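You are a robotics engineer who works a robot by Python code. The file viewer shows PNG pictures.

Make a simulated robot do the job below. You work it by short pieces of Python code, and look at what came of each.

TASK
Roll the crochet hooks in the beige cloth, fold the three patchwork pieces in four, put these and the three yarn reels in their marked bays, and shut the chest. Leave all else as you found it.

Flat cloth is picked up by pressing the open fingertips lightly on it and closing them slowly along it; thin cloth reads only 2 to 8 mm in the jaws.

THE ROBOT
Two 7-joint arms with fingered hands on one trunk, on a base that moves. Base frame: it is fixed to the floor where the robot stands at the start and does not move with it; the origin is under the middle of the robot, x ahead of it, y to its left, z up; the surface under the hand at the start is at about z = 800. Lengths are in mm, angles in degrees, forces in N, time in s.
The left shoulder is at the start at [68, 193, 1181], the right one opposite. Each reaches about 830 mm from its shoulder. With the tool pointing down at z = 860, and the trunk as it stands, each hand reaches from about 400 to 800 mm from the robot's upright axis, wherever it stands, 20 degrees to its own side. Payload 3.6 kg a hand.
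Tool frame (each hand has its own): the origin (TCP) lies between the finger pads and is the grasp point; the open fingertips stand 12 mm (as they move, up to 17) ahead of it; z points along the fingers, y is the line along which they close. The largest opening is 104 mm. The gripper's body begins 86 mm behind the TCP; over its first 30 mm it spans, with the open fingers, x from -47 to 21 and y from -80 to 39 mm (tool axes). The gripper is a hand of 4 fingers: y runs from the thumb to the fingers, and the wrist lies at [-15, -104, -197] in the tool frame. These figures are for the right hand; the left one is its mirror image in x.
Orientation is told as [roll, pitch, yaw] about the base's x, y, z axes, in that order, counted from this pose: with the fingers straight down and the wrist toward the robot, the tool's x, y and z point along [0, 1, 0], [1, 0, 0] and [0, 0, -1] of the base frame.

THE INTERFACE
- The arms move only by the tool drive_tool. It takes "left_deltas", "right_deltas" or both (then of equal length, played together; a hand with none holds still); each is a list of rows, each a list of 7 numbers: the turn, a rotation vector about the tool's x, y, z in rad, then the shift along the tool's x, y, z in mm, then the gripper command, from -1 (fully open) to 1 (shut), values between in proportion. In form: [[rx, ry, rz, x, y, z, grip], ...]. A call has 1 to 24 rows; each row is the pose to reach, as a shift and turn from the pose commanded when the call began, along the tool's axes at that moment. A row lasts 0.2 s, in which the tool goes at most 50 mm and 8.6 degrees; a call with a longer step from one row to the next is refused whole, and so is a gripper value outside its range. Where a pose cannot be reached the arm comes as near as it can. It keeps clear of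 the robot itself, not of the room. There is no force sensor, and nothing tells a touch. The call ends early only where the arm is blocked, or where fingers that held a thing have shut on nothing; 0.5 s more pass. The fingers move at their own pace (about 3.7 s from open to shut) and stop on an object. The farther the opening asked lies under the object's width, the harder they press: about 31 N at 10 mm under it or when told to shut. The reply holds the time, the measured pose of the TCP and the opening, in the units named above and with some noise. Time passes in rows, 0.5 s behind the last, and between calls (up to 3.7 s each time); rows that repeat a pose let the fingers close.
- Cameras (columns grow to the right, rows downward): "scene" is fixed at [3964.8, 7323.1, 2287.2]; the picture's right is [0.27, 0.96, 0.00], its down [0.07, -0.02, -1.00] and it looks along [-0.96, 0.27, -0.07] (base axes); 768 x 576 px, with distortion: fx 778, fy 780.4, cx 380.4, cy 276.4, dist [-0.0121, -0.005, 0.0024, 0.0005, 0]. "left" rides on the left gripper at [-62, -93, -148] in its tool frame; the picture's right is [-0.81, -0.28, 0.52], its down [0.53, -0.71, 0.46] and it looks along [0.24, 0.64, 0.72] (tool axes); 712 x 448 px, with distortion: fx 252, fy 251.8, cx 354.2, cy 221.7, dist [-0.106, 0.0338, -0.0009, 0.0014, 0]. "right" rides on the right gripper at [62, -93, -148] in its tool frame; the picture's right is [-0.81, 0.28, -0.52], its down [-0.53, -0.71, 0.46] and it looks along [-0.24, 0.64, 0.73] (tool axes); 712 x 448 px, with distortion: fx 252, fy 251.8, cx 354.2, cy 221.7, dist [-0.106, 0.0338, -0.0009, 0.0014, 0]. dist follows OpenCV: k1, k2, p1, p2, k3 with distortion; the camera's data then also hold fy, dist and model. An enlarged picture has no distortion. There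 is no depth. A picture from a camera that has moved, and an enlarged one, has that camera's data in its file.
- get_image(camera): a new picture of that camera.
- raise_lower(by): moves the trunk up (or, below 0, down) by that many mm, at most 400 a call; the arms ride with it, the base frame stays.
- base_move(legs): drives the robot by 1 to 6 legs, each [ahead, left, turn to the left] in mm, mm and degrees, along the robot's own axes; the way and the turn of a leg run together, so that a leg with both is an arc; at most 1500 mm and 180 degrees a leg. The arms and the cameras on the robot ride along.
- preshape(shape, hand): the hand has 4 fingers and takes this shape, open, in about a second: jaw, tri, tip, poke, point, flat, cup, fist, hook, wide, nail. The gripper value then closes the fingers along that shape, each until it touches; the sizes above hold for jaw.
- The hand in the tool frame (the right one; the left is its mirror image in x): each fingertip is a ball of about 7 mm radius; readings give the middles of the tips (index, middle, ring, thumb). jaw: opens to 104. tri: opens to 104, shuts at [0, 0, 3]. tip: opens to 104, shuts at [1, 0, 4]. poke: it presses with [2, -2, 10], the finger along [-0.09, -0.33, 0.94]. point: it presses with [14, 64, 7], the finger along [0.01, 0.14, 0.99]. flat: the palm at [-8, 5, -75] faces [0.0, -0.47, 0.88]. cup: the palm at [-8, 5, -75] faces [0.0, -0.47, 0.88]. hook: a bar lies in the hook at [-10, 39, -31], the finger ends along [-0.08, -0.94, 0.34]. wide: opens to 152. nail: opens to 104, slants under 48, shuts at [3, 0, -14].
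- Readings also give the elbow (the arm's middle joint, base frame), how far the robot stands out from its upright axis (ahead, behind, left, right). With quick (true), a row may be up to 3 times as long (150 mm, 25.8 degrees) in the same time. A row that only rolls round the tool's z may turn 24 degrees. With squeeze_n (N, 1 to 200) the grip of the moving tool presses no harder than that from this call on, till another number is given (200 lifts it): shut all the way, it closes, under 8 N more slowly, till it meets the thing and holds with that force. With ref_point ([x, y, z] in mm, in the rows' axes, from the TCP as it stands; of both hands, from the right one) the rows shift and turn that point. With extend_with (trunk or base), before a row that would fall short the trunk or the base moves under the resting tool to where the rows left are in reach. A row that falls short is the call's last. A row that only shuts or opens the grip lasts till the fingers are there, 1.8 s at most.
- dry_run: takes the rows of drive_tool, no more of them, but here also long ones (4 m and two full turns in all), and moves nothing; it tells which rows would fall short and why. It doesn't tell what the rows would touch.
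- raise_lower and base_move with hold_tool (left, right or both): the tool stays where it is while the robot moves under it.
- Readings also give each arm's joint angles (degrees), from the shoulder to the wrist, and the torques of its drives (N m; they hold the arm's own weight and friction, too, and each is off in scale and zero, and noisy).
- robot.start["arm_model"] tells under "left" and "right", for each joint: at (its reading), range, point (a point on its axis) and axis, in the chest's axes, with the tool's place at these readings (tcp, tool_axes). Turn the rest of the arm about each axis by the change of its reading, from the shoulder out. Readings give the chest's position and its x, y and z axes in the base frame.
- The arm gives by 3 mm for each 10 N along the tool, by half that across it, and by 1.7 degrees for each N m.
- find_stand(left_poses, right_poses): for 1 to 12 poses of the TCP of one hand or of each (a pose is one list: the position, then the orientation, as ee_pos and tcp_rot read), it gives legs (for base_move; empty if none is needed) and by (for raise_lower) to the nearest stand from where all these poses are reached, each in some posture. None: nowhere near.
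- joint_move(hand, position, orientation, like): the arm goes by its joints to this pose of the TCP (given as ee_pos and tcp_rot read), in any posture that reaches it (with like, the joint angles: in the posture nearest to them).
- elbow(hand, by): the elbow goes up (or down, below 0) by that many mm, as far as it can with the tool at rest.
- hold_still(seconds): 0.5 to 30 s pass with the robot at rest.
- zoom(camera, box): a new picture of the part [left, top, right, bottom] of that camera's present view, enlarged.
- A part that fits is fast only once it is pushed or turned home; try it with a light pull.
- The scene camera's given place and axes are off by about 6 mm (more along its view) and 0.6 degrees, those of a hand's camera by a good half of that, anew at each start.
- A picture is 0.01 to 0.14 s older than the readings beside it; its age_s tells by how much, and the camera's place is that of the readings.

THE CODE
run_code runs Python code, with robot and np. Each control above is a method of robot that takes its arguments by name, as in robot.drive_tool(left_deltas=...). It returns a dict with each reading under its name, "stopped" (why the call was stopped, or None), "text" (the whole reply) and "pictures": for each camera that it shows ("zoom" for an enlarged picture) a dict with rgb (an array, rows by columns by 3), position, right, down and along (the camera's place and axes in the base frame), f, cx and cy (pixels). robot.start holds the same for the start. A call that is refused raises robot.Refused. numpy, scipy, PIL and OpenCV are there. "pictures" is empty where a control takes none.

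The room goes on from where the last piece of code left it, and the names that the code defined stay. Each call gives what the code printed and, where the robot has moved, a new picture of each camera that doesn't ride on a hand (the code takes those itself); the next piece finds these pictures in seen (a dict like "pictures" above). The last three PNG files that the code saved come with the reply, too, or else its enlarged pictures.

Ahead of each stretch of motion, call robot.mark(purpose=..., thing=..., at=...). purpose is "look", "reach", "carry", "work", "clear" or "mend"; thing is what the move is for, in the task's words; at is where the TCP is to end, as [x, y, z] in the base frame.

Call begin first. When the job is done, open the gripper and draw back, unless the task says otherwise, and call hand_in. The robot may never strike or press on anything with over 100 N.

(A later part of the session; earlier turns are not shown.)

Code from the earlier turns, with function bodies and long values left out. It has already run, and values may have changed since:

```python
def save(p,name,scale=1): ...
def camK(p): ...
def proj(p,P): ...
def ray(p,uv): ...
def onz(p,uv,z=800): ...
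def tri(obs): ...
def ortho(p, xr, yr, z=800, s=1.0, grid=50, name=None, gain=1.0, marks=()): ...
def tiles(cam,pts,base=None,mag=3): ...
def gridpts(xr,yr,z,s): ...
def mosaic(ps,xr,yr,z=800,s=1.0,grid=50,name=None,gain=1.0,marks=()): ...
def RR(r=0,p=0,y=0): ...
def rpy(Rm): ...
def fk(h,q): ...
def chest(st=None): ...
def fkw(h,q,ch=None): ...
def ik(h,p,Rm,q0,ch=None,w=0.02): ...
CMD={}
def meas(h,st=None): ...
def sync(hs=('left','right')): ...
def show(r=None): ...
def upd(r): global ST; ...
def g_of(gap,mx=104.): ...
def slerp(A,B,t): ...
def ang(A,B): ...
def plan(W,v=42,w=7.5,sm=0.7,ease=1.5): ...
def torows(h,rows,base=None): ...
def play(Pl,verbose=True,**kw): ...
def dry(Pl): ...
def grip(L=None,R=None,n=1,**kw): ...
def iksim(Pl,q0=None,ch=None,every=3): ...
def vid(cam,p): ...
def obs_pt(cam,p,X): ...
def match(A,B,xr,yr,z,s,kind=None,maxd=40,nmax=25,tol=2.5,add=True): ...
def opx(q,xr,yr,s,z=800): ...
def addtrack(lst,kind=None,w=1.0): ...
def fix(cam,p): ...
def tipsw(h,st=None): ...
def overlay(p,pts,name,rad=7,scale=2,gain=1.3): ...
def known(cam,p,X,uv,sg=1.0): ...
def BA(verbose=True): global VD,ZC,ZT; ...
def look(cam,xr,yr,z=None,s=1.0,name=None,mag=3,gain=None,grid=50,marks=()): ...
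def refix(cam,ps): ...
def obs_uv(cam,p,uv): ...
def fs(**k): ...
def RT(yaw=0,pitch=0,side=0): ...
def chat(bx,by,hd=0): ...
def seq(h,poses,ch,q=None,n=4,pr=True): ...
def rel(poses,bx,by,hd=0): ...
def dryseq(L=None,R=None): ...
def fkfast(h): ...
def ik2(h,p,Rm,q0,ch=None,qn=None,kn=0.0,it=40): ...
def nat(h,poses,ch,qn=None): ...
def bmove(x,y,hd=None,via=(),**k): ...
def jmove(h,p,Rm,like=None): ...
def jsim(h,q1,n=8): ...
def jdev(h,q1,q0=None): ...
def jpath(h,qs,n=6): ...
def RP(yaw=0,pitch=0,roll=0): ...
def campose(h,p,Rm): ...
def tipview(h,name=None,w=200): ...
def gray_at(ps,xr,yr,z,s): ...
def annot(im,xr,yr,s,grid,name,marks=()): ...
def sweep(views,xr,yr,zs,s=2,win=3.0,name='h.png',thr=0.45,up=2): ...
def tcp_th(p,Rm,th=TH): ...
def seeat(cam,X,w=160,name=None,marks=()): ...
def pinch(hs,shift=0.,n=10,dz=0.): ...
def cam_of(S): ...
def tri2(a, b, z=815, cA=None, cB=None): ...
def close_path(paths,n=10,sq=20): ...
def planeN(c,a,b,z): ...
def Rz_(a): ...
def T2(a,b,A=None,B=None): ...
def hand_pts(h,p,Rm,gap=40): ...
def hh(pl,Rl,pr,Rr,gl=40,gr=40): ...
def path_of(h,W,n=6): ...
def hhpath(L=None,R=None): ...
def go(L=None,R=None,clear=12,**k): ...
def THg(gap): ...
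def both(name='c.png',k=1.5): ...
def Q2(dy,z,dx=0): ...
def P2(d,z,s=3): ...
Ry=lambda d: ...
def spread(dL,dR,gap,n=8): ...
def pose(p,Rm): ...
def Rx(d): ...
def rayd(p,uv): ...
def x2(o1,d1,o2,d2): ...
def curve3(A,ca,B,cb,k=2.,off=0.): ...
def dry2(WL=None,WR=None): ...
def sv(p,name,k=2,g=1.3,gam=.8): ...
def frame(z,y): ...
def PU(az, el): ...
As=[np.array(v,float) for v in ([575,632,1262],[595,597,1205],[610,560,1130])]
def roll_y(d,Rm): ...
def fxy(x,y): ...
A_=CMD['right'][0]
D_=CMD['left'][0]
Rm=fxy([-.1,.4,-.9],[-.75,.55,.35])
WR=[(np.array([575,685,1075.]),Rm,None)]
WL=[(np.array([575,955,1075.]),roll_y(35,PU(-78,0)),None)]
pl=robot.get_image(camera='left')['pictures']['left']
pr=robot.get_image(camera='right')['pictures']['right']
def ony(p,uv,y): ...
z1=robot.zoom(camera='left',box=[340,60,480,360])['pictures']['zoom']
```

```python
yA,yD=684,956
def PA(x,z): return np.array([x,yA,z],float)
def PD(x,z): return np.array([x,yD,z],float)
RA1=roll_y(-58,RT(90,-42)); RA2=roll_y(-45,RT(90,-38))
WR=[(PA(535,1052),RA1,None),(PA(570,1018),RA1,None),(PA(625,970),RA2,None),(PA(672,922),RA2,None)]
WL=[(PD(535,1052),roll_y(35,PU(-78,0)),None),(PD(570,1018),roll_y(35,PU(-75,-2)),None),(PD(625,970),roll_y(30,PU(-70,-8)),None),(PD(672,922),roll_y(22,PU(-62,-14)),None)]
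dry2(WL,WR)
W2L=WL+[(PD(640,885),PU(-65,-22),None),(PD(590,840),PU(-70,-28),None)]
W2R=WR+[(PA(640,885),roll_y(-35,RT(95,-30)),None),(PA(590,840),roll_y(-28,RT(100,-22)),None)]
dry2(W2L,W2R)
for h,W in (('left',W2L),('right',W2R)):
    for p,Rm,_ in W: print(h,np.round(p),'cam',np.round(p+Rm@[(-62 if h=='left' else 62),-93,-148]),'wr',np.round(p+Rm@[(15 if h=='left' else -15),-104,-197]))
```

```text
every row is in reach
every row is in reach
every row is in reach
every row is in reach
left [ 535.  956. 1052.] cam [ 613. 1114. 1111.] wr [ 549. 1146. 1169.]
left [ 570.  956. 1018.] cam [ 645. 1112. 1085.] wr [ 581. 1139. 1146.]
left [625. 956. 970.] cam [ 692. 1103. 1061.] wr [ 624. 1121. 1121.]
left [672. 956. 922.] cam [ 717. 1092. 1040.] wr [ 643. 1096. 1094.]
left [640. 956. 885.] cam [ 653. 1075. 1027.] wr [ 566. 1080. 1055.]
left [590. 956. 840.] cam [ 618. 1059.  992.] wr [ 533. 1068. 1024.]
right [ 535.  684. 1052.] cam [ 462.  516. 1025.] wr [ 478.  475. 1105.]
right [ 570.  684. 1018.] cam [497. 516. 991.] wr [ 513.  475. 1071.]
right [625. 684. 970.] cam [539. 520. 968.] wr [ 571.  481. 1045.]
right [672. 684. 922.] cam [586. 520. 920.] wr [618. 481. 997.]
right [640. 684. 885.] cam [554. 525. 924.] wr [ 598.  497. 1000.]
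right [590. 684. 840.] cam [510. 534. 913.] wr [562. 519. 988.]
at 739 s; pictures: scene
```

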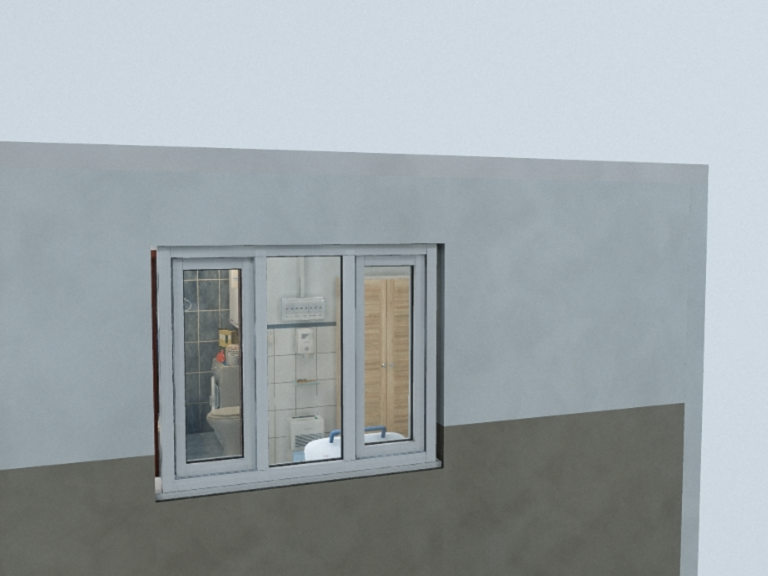

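```python
WR[0]=(PA(542,1058),RA1,None); WL[0]=(PD(542,1058),WL[0][1],None)
robot.mark(purpose='work',thing='teal patchwork piece',at=[672,956,922])
go(L=WL,R=WR,v=17,w=6)
show()
both('cur.png',1.4)
SA=look('left',(480,760),(620,1020),z=802,s=2.2,name='a.png')
SB=look('right',(480,760),(620,1020),z=802,s=2.2,name='b.png')
```

```text
NOTE ["left joints allow a turn about the tool's z of: [240.0, -70.0]", "right joints allow a turn about the tool's z of: [130.0, -90.0]"]
left rows 19 at [672.1 956.8 921.8] [39.7, 59.2, 155.4] err [ 0.1  0.8 -0.2] 0.3 gap 4.6 q [91, 39, -63, 75, 99, -80, 150]
right rows 19 at [671.8 684.8 922.5] [-51.8, -25.8, 118.9] err [-0.2  0.8  0.5] 0.0 gap 1.6 q [58, 37, -18, 75, 117, -74, -124]
t 743.2 stopped None base [87.1, 824.2, 3.0] chest [137.2, 823.0, 1192.2] bow 26.9
  left [672.1, 956.8, 921.8] [39.7, 59.2, 155.4] gap 4.6 jaw q [91.3, 39.2, -63.1, 75.1, 99.0, -79.5, 150.5] elb [375.0, 1205.0, 1084.0]
  right [671.8, 684.8, 922.5] [-51.8, -25.8, 118.9] gap 1.6 jaw q [58.1, 36.6, -18.0, 74.8, 117.1, -73.5, -124.1] elb [330.0, 461.0, 978.0]
at 744 s; pictures: scene, cur.png, a.png, b.png
```

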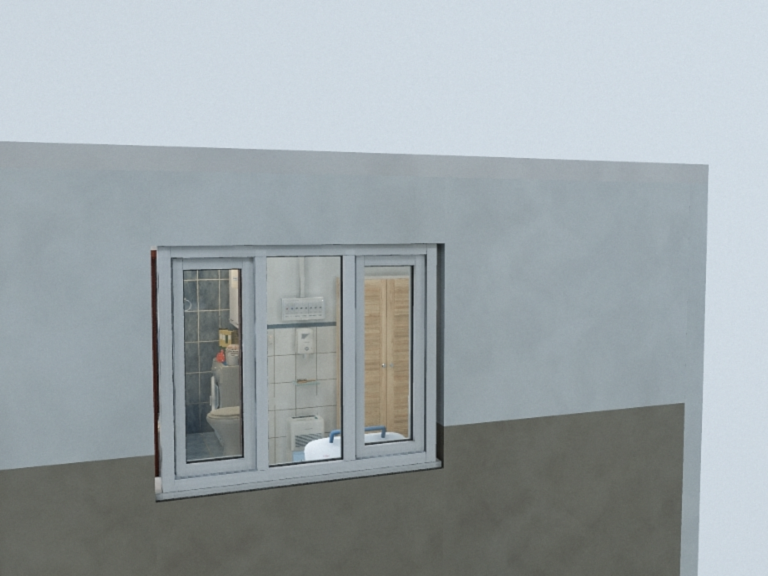

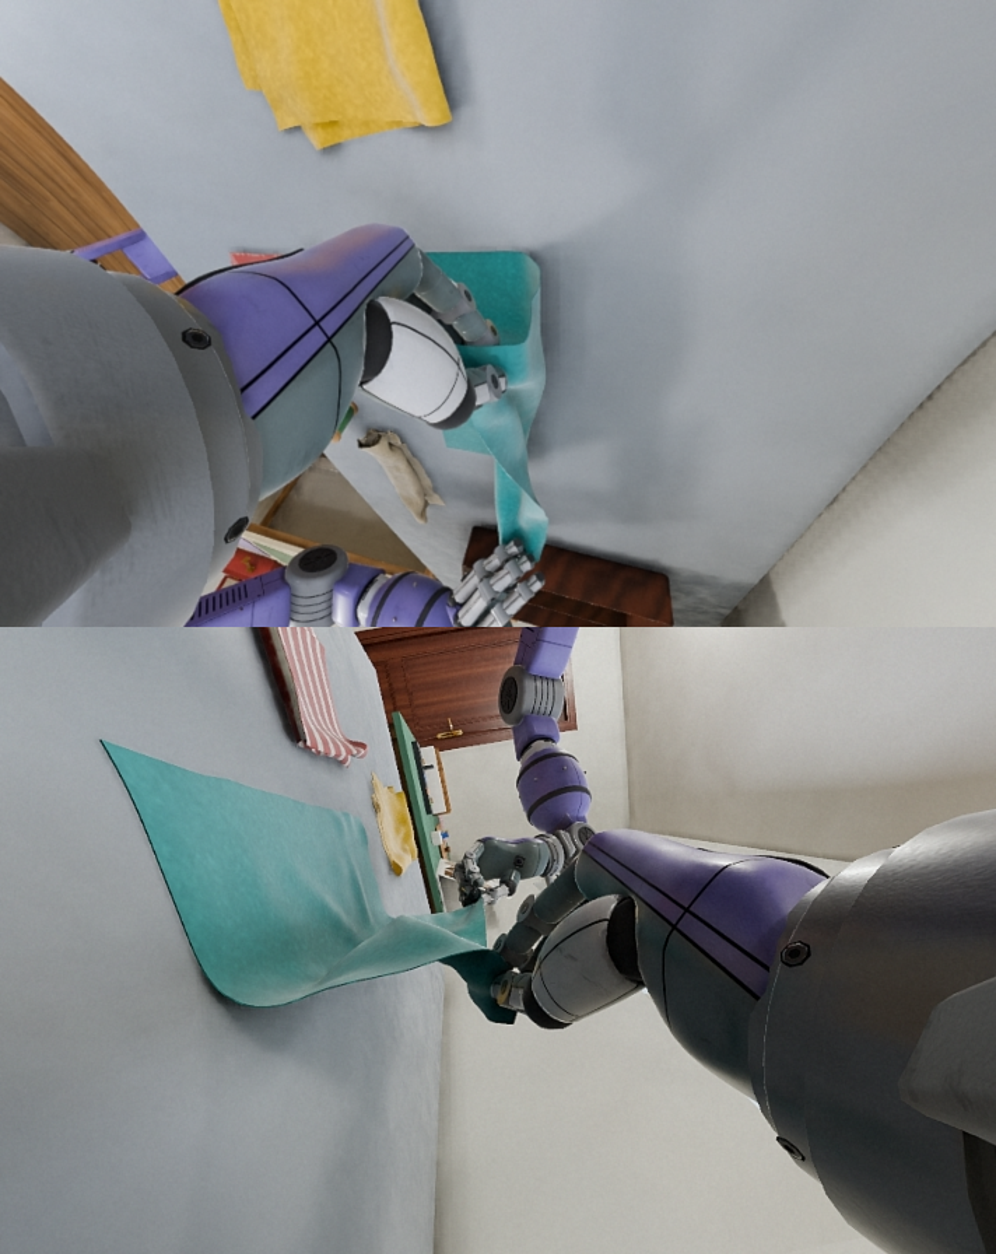

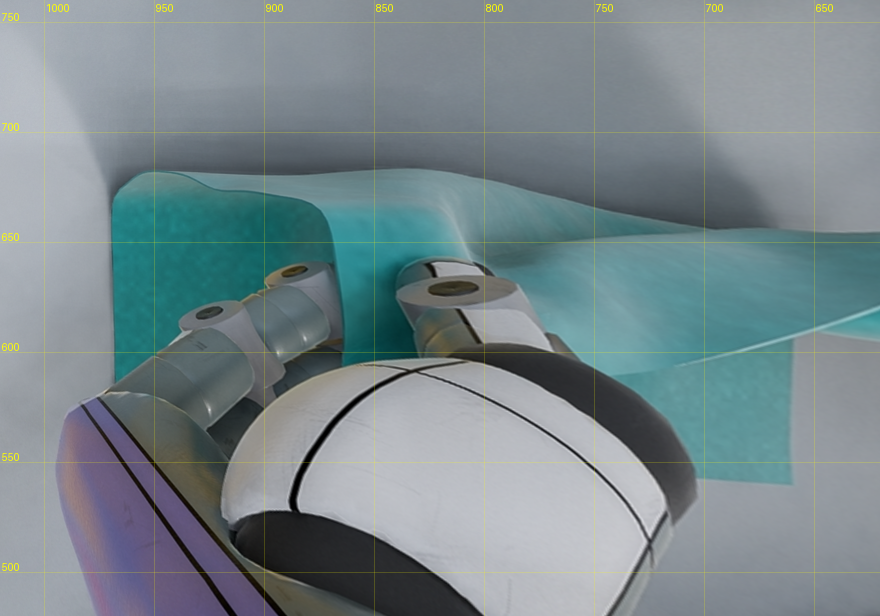

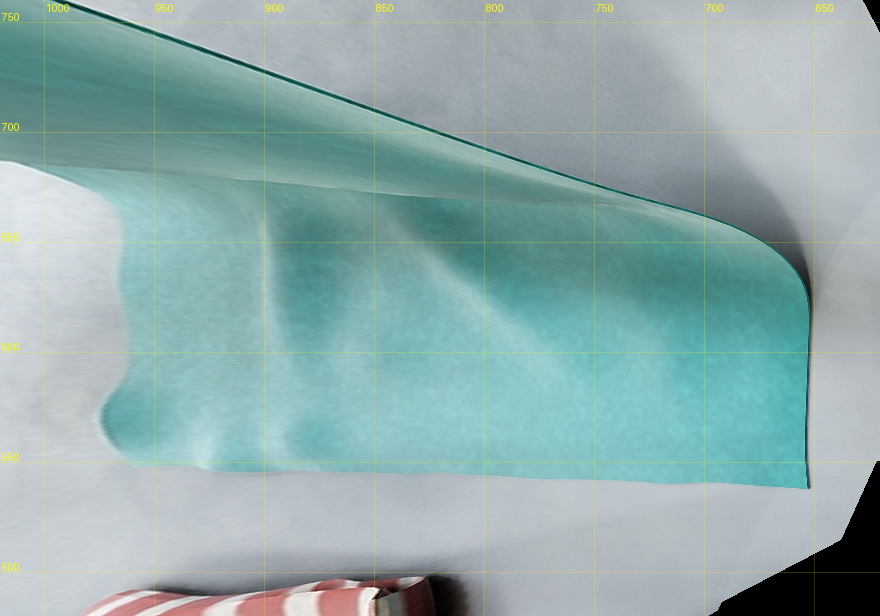

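```python
yA,yD=679,951
WL=[(PD(645,900),PU(-66,-20),None),(PD(600,856),PU(-72,-26),None)]
WR=[(PA(642,900),roll_y(-40,RT(95,-32)),None),(PA(592,856),roll_y(-34,RT(100,-24)),None)]
if dry2(WL,WR):
    robot.mark(purpose='work',thing='teal patchwork piece',at=[578,951,838])
    go(L=WL,R=WR,v=14,w=6)
    show()
    both('cur.png',1.4)
    SA=look('left',(480,760),(620,1020),z=802,s=2.2,name='a.png')
    SB=look('right',(480,760),(620,1020),z=802,s=2.2,name='b.png')
```

```text
every row is in reach
every row is in reach
NOTE ["left joints allow a turn about the tool's z of: [360.0, -90.0]", "right joints allow a turn about the tool's z of: [60.0, -200.0]"]
left rows 10 at [600.2 951.8 855.9] [0.1, 64.3, 108.2] err [ 0.2  0.8 -0.1] 0.3 gap 4.9 q [81, 51, -69, 100, 82, -63, 148]
right rows 10 at [592.  679.7 855.8] [-34.4, -14.6, 111.6] err [ 0.   0.7 -0.2] 0.3 gap 1.6 q [47, 47, -23, 95, 104, -66, -106]
t 746.0 stopped None base [87.1, 824.2, 3.0] chest [137.5, 823.0, 1191.1] bow 27.0
  left [600.2, 951.8, 855.9] [0.1, 64.3, 108.2] gap 4.9 jaw q [81.4, 50.8, -68.9, 100.4, 81.7, -63.1, 147.5] elb [318.0, 1250.0, 1064.0]
  right [592.0, 679.7, 855.8] [-34.4, -14.6, 111.6] gap 1.6 jaw q [47.4, 46.7, -23.4, 95.3, 104.4, -65.7, -106.0] elb [278.0, 418.0, 983.0]
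at 746 s; pictures: scene, cur.png, a.png, b.png
```

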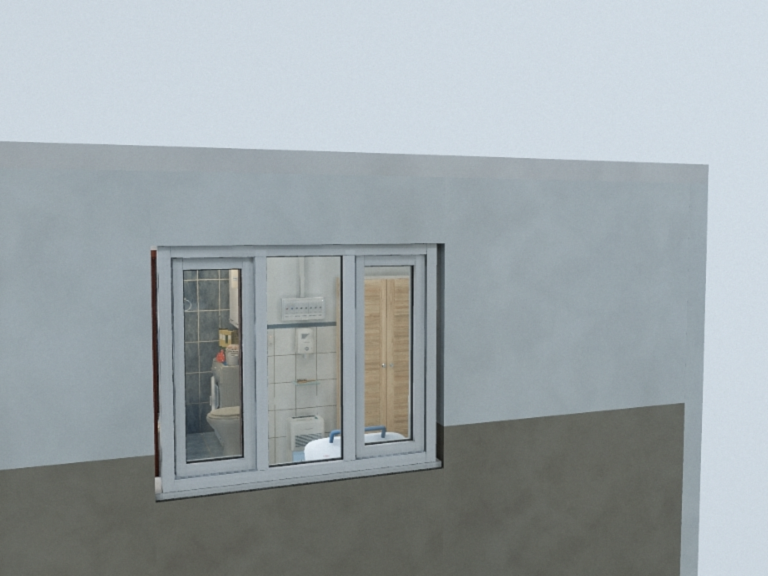

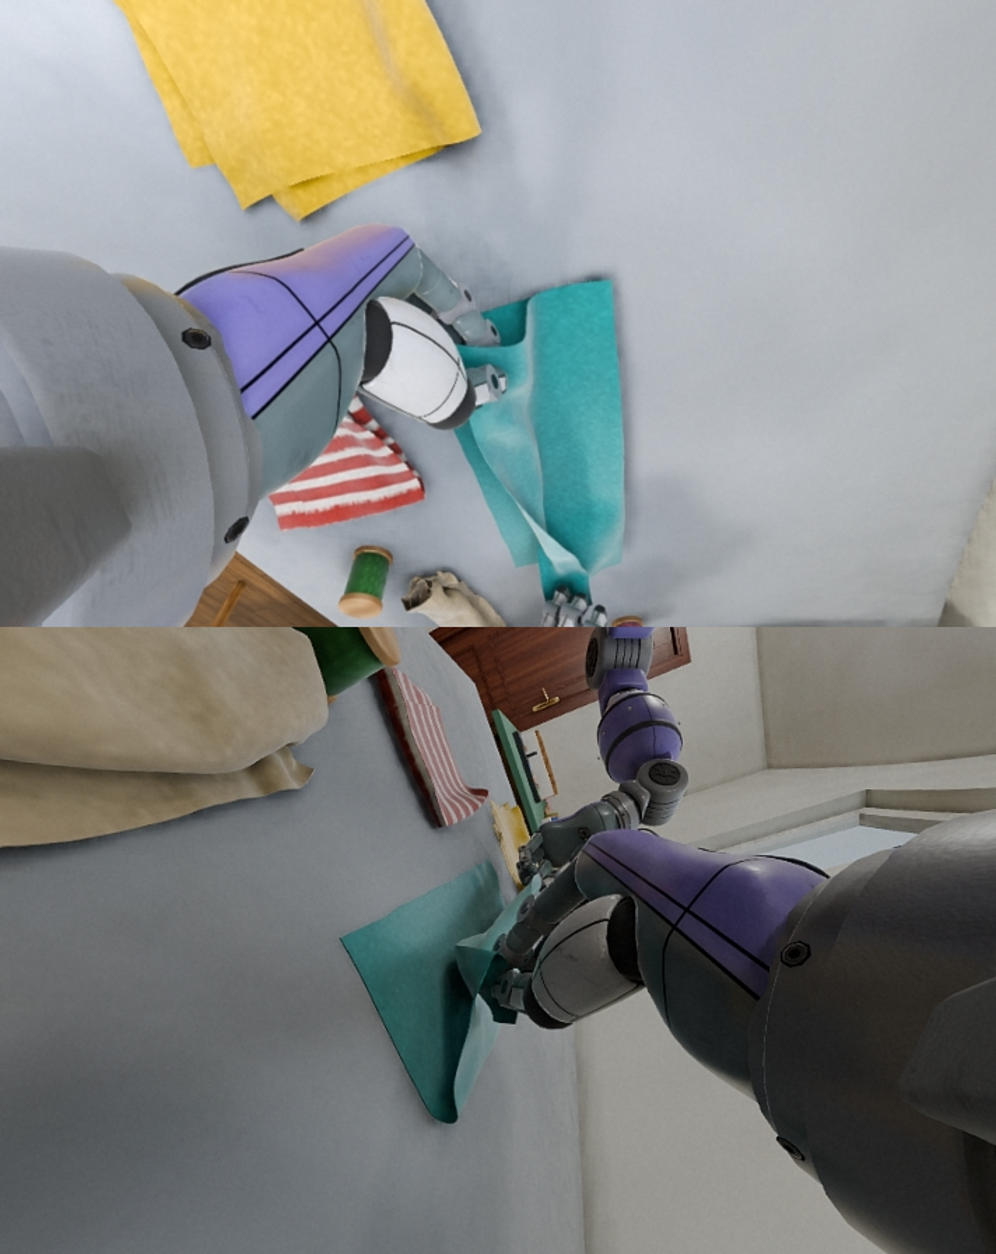

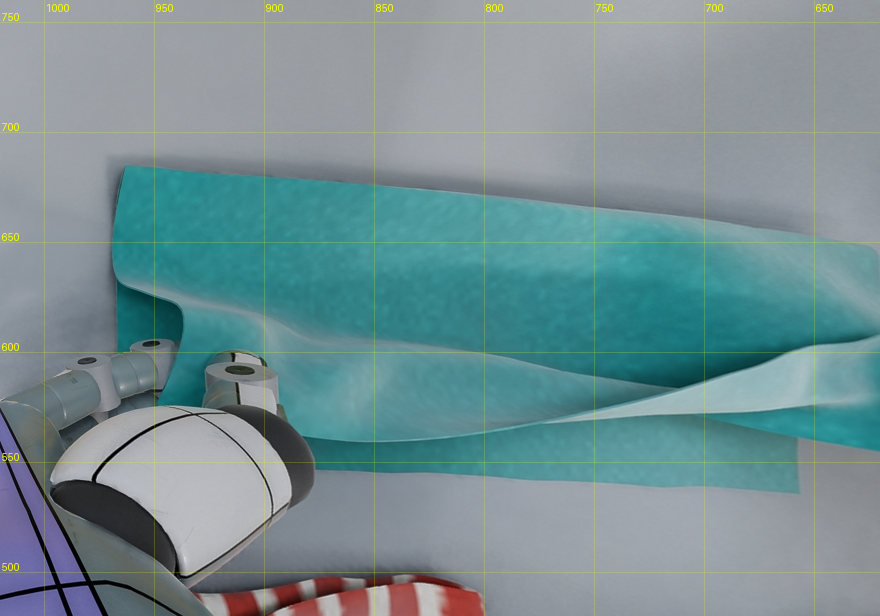

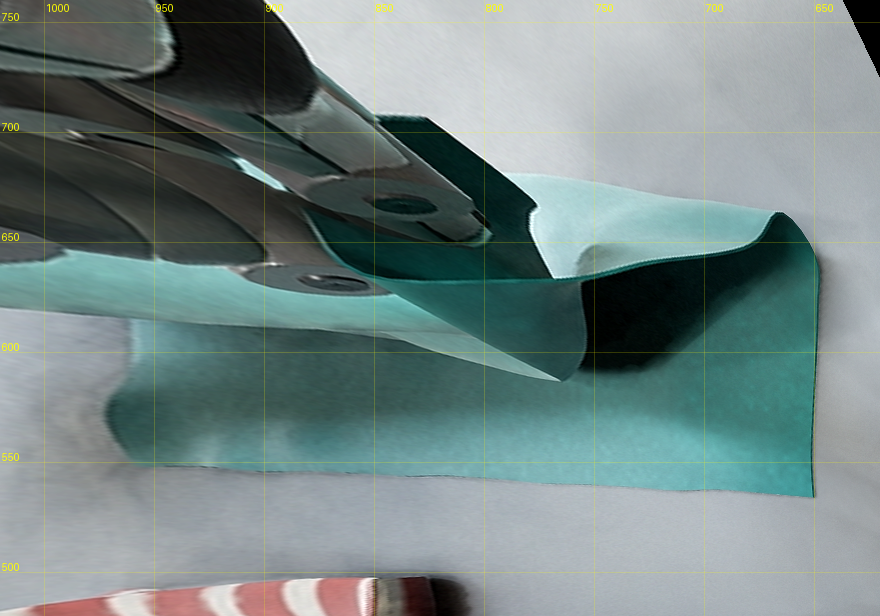

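```python
WL=[(PD(622,884),PU(-70,-24),None),(PD(634,892),PU(-68,-22),None),(PD(620,876),PU(-70,-24),None),(PD(600,854),PU(-72,-26),None)]
WR=[(PA(640,908),roll_y(-42,RT(98,-30)),None),(PA(684,912),roll_y(-45,RT(98,-32)),None),(PA(662,890),roll_y(-43,RT(102,-28)),None),(PA(628,862),roll_y(-40,RT(108,-22)),None)]
if dry2(WL,WR):
    robot.mark(purpose='mend',thing='teal patchwork piece',at=[628,679,862])
    go(L=WL,R=WR,v=16,w=6)
    show()
    both('cur.png',1.4)
    SA=look('left',(480,760),(620,1020),z=802,s=2.2,name='a.png')
    SB=look('right',(480,760),(620,1020),z=802,s=2.2,name='b.png')
```

```text
every row is in reach
every row is in reach
NOTE ["left joints allow a turn about the tool's z of: [360.0, -90.0]", "right joints allow a turn about the tool's z of: [70.0, -190.0]"]
left rows 14 at [599.3 951.5 853.8] [0.2, 64.1, 108.1] err [-0.7  0.5 -0.2] 0.2 gap 4.9 q [81, 50, -68, 100, 81, -64, 147]
right rows 14 at [627.5 679.6 862.3] [-37.7, -6.1, 117.5] err [-0.5  0.6  0.3] 0.3 gap 1.9 q [56, 44, -28, 90, 99, -70, -111]
t 749.3 stopped None base [87.1, 824.2, 3.0] chest [137.4, 823.0, 1191.5] bow 27.0
  left [599.3, 951.5, 853.8] [0.2, 64.1, 108.1] gap 4.9 jaw q [80.6, 50.5, -68.2, 100.3, 81.2, -63.5, 147.3] elb [317.0, 1249.0, 1061.0]
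  right [627.5, 679.6, 862.3] [-37.7, -6.1, 117.5] gap 1.9 jaw q [56.5, 43.9, -28.0, 89.6, 99.1, -70.1, -111.4] elb [313.0, 432.0, 991.0]
at 749 s; pictures: scene, cur.png, a.png, b.png
```

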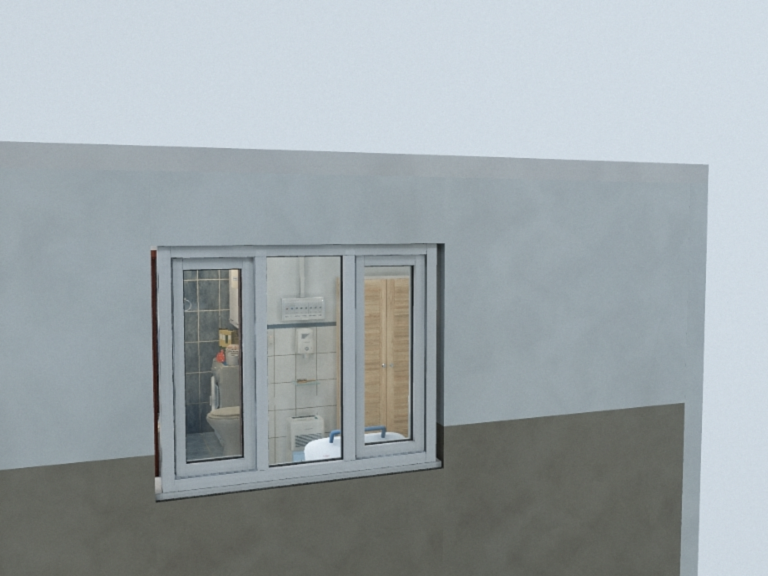

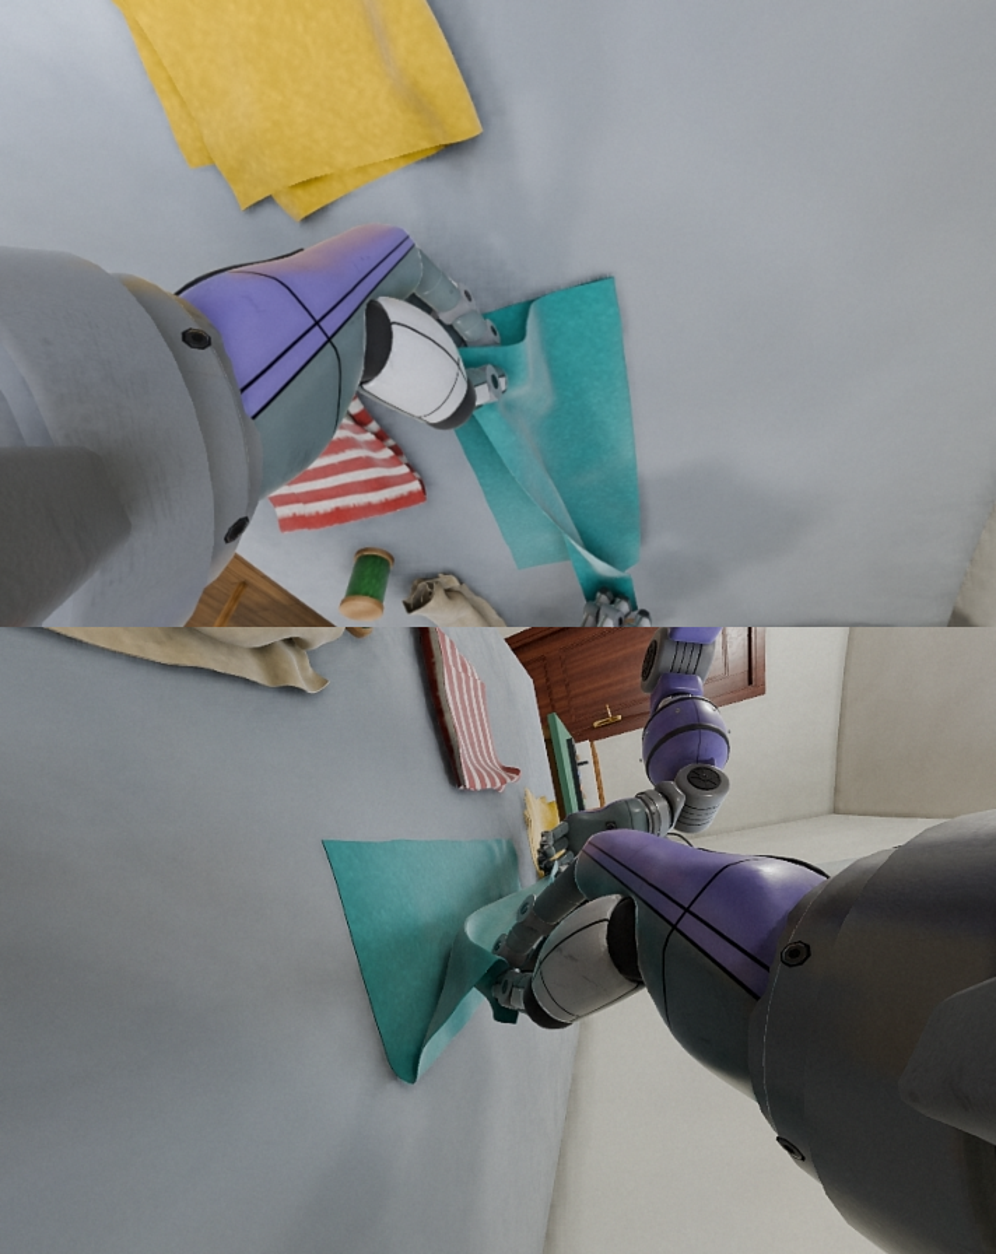

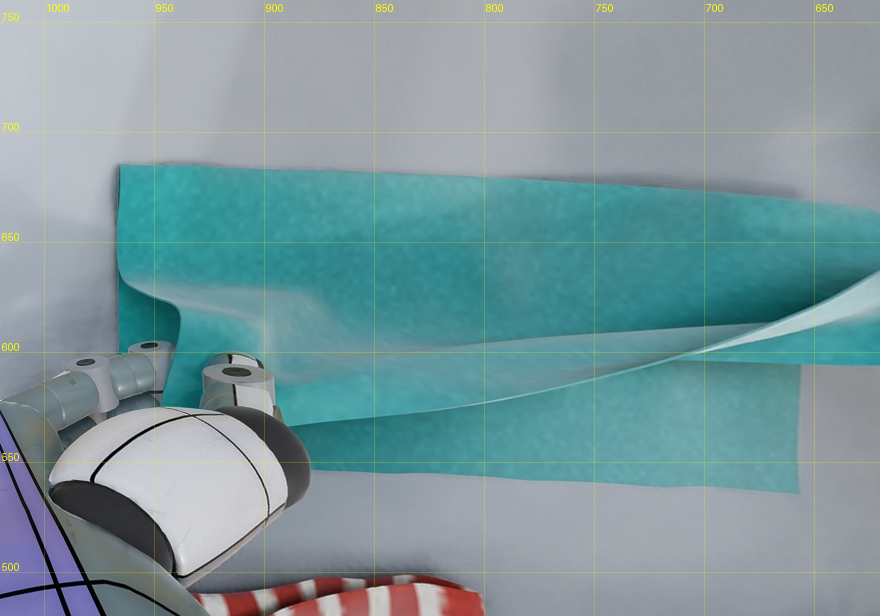

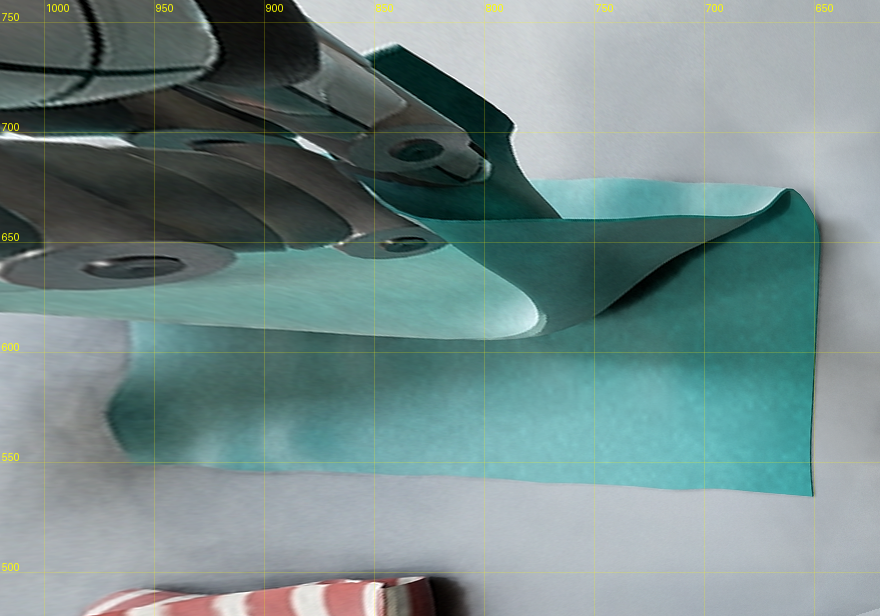

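```python
pR,RRc=CMD['right']
robot.mark(purpose='clear',thing='teal patchwork piece',at=[590,660,900])
go(R=[(pR+[-7,0,-3],RRc,None)],v=8)
grip(R=g_of(42))
show()
both('cur.png',1.4)
SA=look('left',(480,760),(620,1020),z=802,s=2.2,name='a.png')
```

```text
NOTE ["right joints allow a turn about the tool's z of: [70.0, -190.0]"]
right rows 2 at [620.9 680.2 859.6] [-37.7, -6.1, 117.5] err [-0.1  1.2  0.6] 0.3 gap 1.9 q [55, 44, -28, 91, 99, -69, -111]
NOTE ["right joints allow a turn about the tool's z of: [70.0, -190.0]"]
right rows 1 at [621.2 680.2 859.6] [-37.7, -6.1, 117.6] err [0.2 1.2 0.6] 0.3 gap 42.7 q [55, 44, -28, 91, 99, -69, -111]
t 751.2 stopped None base [87.1, 824.2, 3.0] chest [137.4, 823.0, 1191.5] bow 27.0
  left [599.6, 951.6, 854.1] [0.3, 64.1, 108.2] gap 4.9 jaw q [80.7, 50.5, -68.1, 100.2, 81.3, -63.5, 147.3] elb [317.0, 1249.0, 1061.0]
  right [621.2, 680.2, 859.6] [-37.7, -6.1, 117.6] gap 42.7 jaw q [55.1, 44.5, -27.7, 91.0, 99.1, -69.4, -111.2] elb [308.0, 430.0, 990.0]
at 752 s; pictures: scene, cur.png, a.png
```

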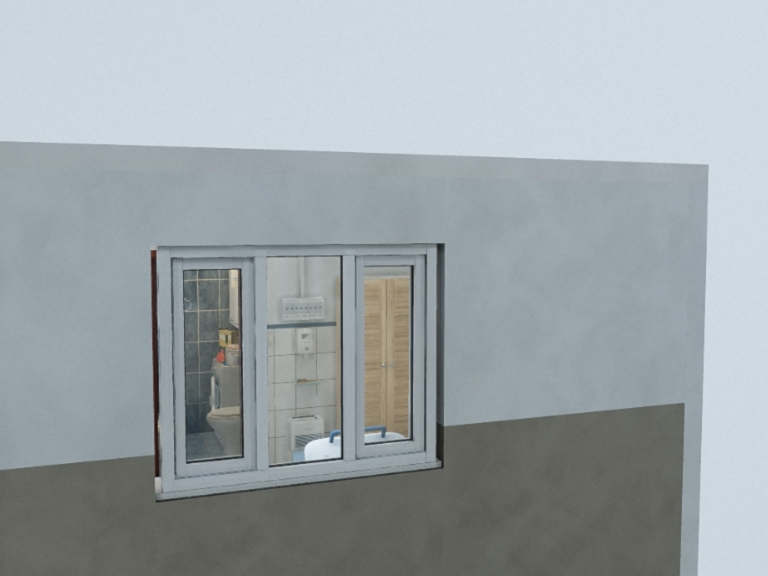

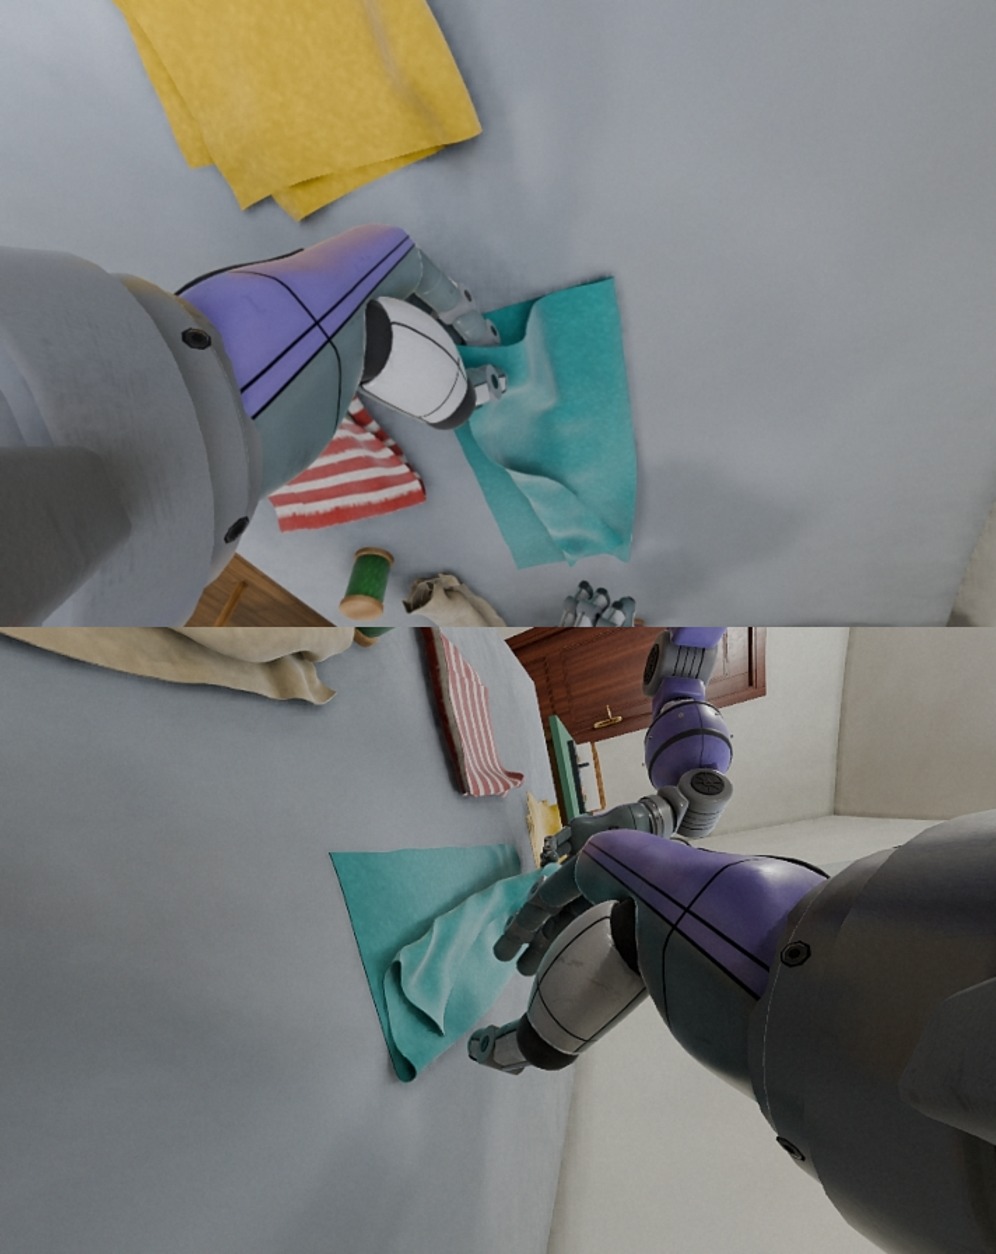

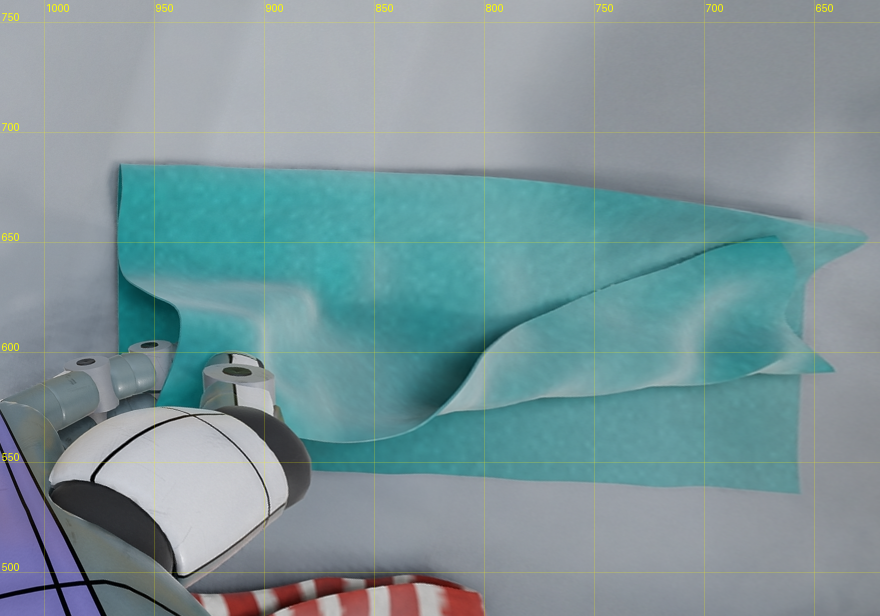

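```python
A=seeat('left',[610,740,820],w=170,name='s1.png')
B=seeat('right',[610,730,820],w=260,name='s2.png')
print(A['position'],B['position'])
```

```text
[ 635.03179594 1061.84168099 1003.49098441] [549.7631647  520.99467537 924.7116703 ]
at 752 s; pictures: s1.png, s2.png
```

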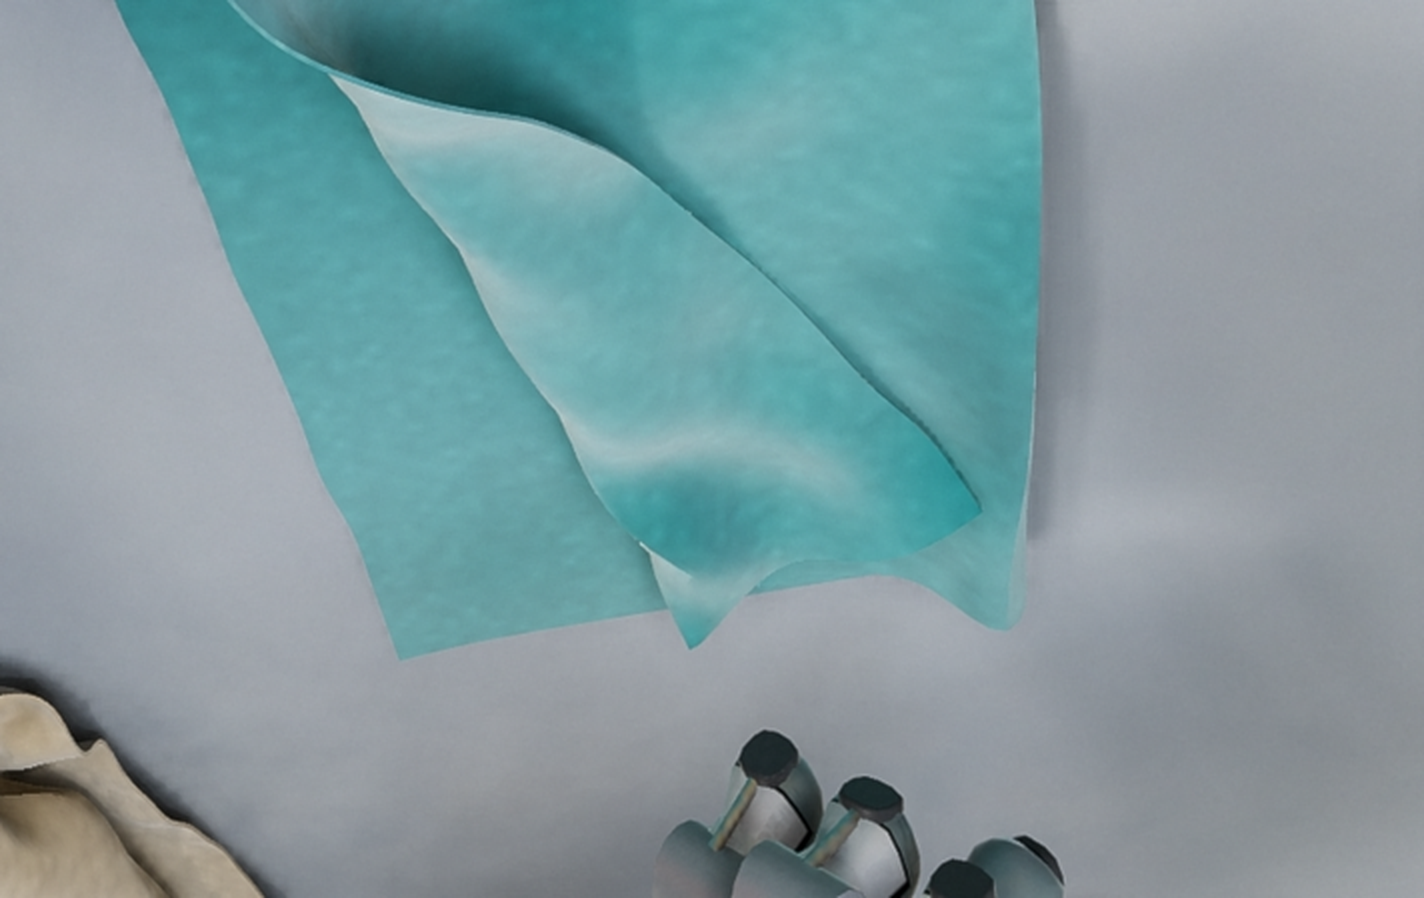

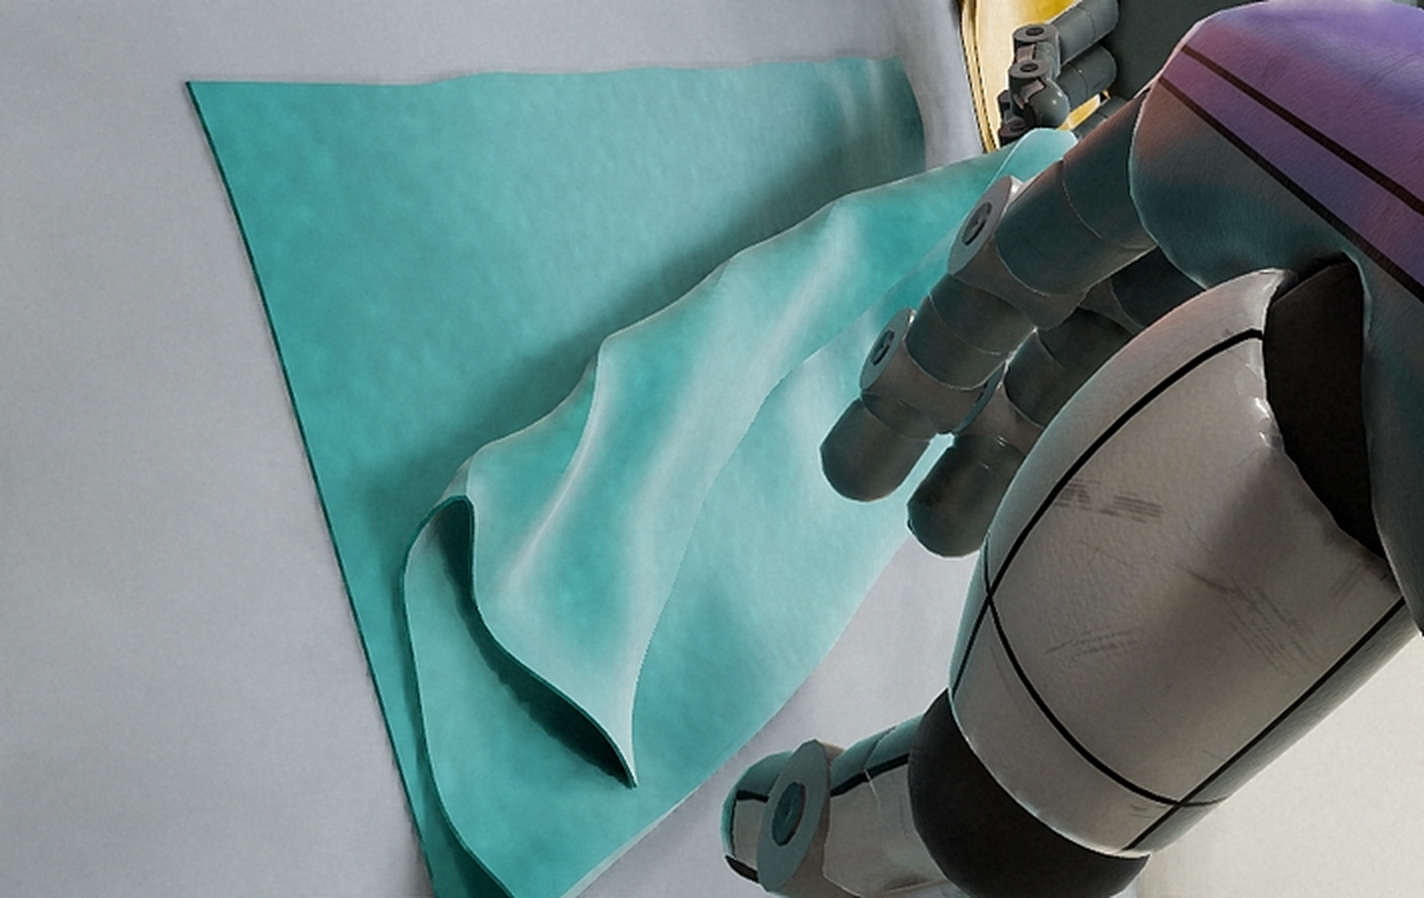

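```python
P,e=x2(*rayd(A,np.array([982,512])/2.),*rayd(B,np.array([636,787])/2.)); print('tip',np.round(P,1),round(e,1))
P2_,e2=x2(*rayd(A,np.array([400,660])/2.),*rayd(B,np.array([188,82])/2.)); print('B',np.round(P2_,1),round(e2,1))
P3_,e3=x2(*rayd(A,np.array([692,650])/2.),*rayd(B,np.array([462,497])/2.)); print('loop',np.round(P3_,1),round(e3,1))
Ef=curve3(A,[(940,450),(860,372),(770,280),(690,210),(620,158),(540,123),(440,105),(340,76),(260,35)],B,[(636,787),(636,690),(660,615),(690,540),(720,470),(770,395),(810,355),(870,312),(930,262),(1000,180),(1030,133)],off=e)
```

```text
tip [652.3 686.  811.7] -0.1
B [534.5 652.4 800.4] 0.6
loop [593.6 663.1 813.2] 0.6
(940, 450) [636. 726.] [648.2 698.1 806.8] 0.1
(860, 372) [658. 620.] [638.4 719.5 803.4] 0.0
(770, 280) [702. 511.] [628.  748.3 802.3] -0.0
(690, 210) [748. 428.] [618.9 773.9 804.5] 0.1
(620, 158) [803. 362.] [611.5 798.3 810.4] 0.0
(540, 123) [894. 292.] [604.2 829.7 825.4] 0.0
(440, 105) [958. 230.] [594.8 854.  838.1] -0.0
(340, 76) [1000.  180.] [586.5 874.  846.8] 0.3
(260, 35) [1019.  151.] [580.8 888.1 850.4] 0.0
at 752 s; pictures: none, as the robot has not moved
```

```python
gap=60; MID=np.array([-11,gap/2+7,4.])
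Rpl=RT(14,10,7)
def viaM(x,y,z): return np.array([x,y,z],float)-Rpl@MID
for nm,t in (('idx',[6,37,4]),('mid',MID),('ring',[-27.5,37.5,0.4]),('th',[0,-37.5,3])): print(nm,np.round(Rpl@(np.array(t)-MID),1))
pR,RRc=CMD['right']
WR=[(np.array([612,720,885.]),slerp(RRc,Rpl,.35),g_of(gap)),(viaM(630,830,890),slerp(RRc,Rpl,.85),g_of(gap)),(viaM(632,856,850),Rpl,g_of(gap)),(viaM(628,858,814),Rpl,g_of(gap))]
dry2(None,WR); go(R=WR,test=True)
```

```text
idx [-3.7 16.5  2. ]
mid [0. 0. 0.]
ring [  4.8 -16.1   1.5]
th [-73.4  -7.2  15.2]
every row is in reach
hand clearance 44
rows 18
every row is in reach
right fingertips at the last pose, as now bent (base frame): [[615.0, 873.0, 818.0], [619.0, 856.0, 816.0], [625.0, 840.0, 817.0], [562.0, 853.0, 828.0]]
at 752 s; pictures: scene
```

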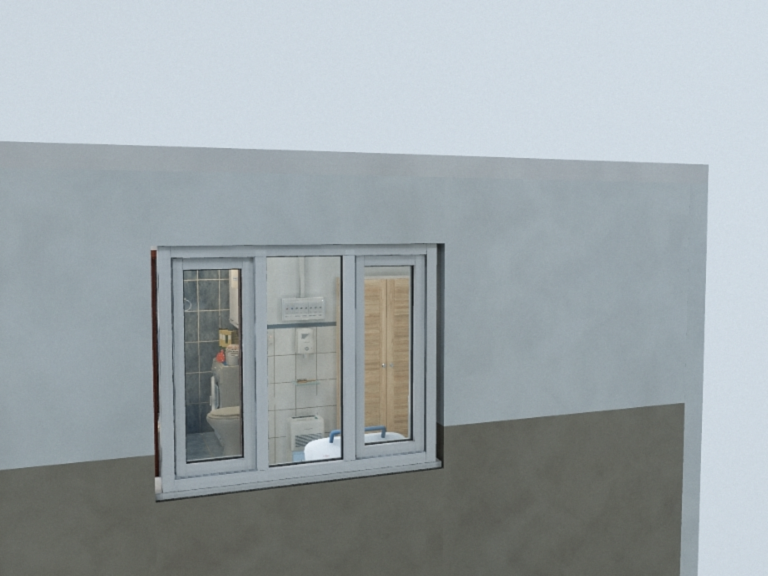

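```python
robot.mark(purpose='mend',thing='teal patchwork piece',at=list(WR[-1][0]))
go(R=WR,v=35)
print(np.round(tipsw('right'),1))
both('cur.png',1.4)
```

```text
NOTE ["right joints allow a turn about the tool's z of: [50.0, -120.0]"]
right rows 18 at [590.4 860.8 825.4] [6.7, 10.0, 13.7] err [-0.6  1.3 -0.3] 0.4 gap 58.6 q [63, 13, -46, 99, 23, -89, 42]
[[623.9 875.  816.1]
 [627.4 859.  813.3]
 [631.1 842.8 815. ]
 [553.8 852.7 828.7]]
at 756 s; pictures: scene, cur.png
```

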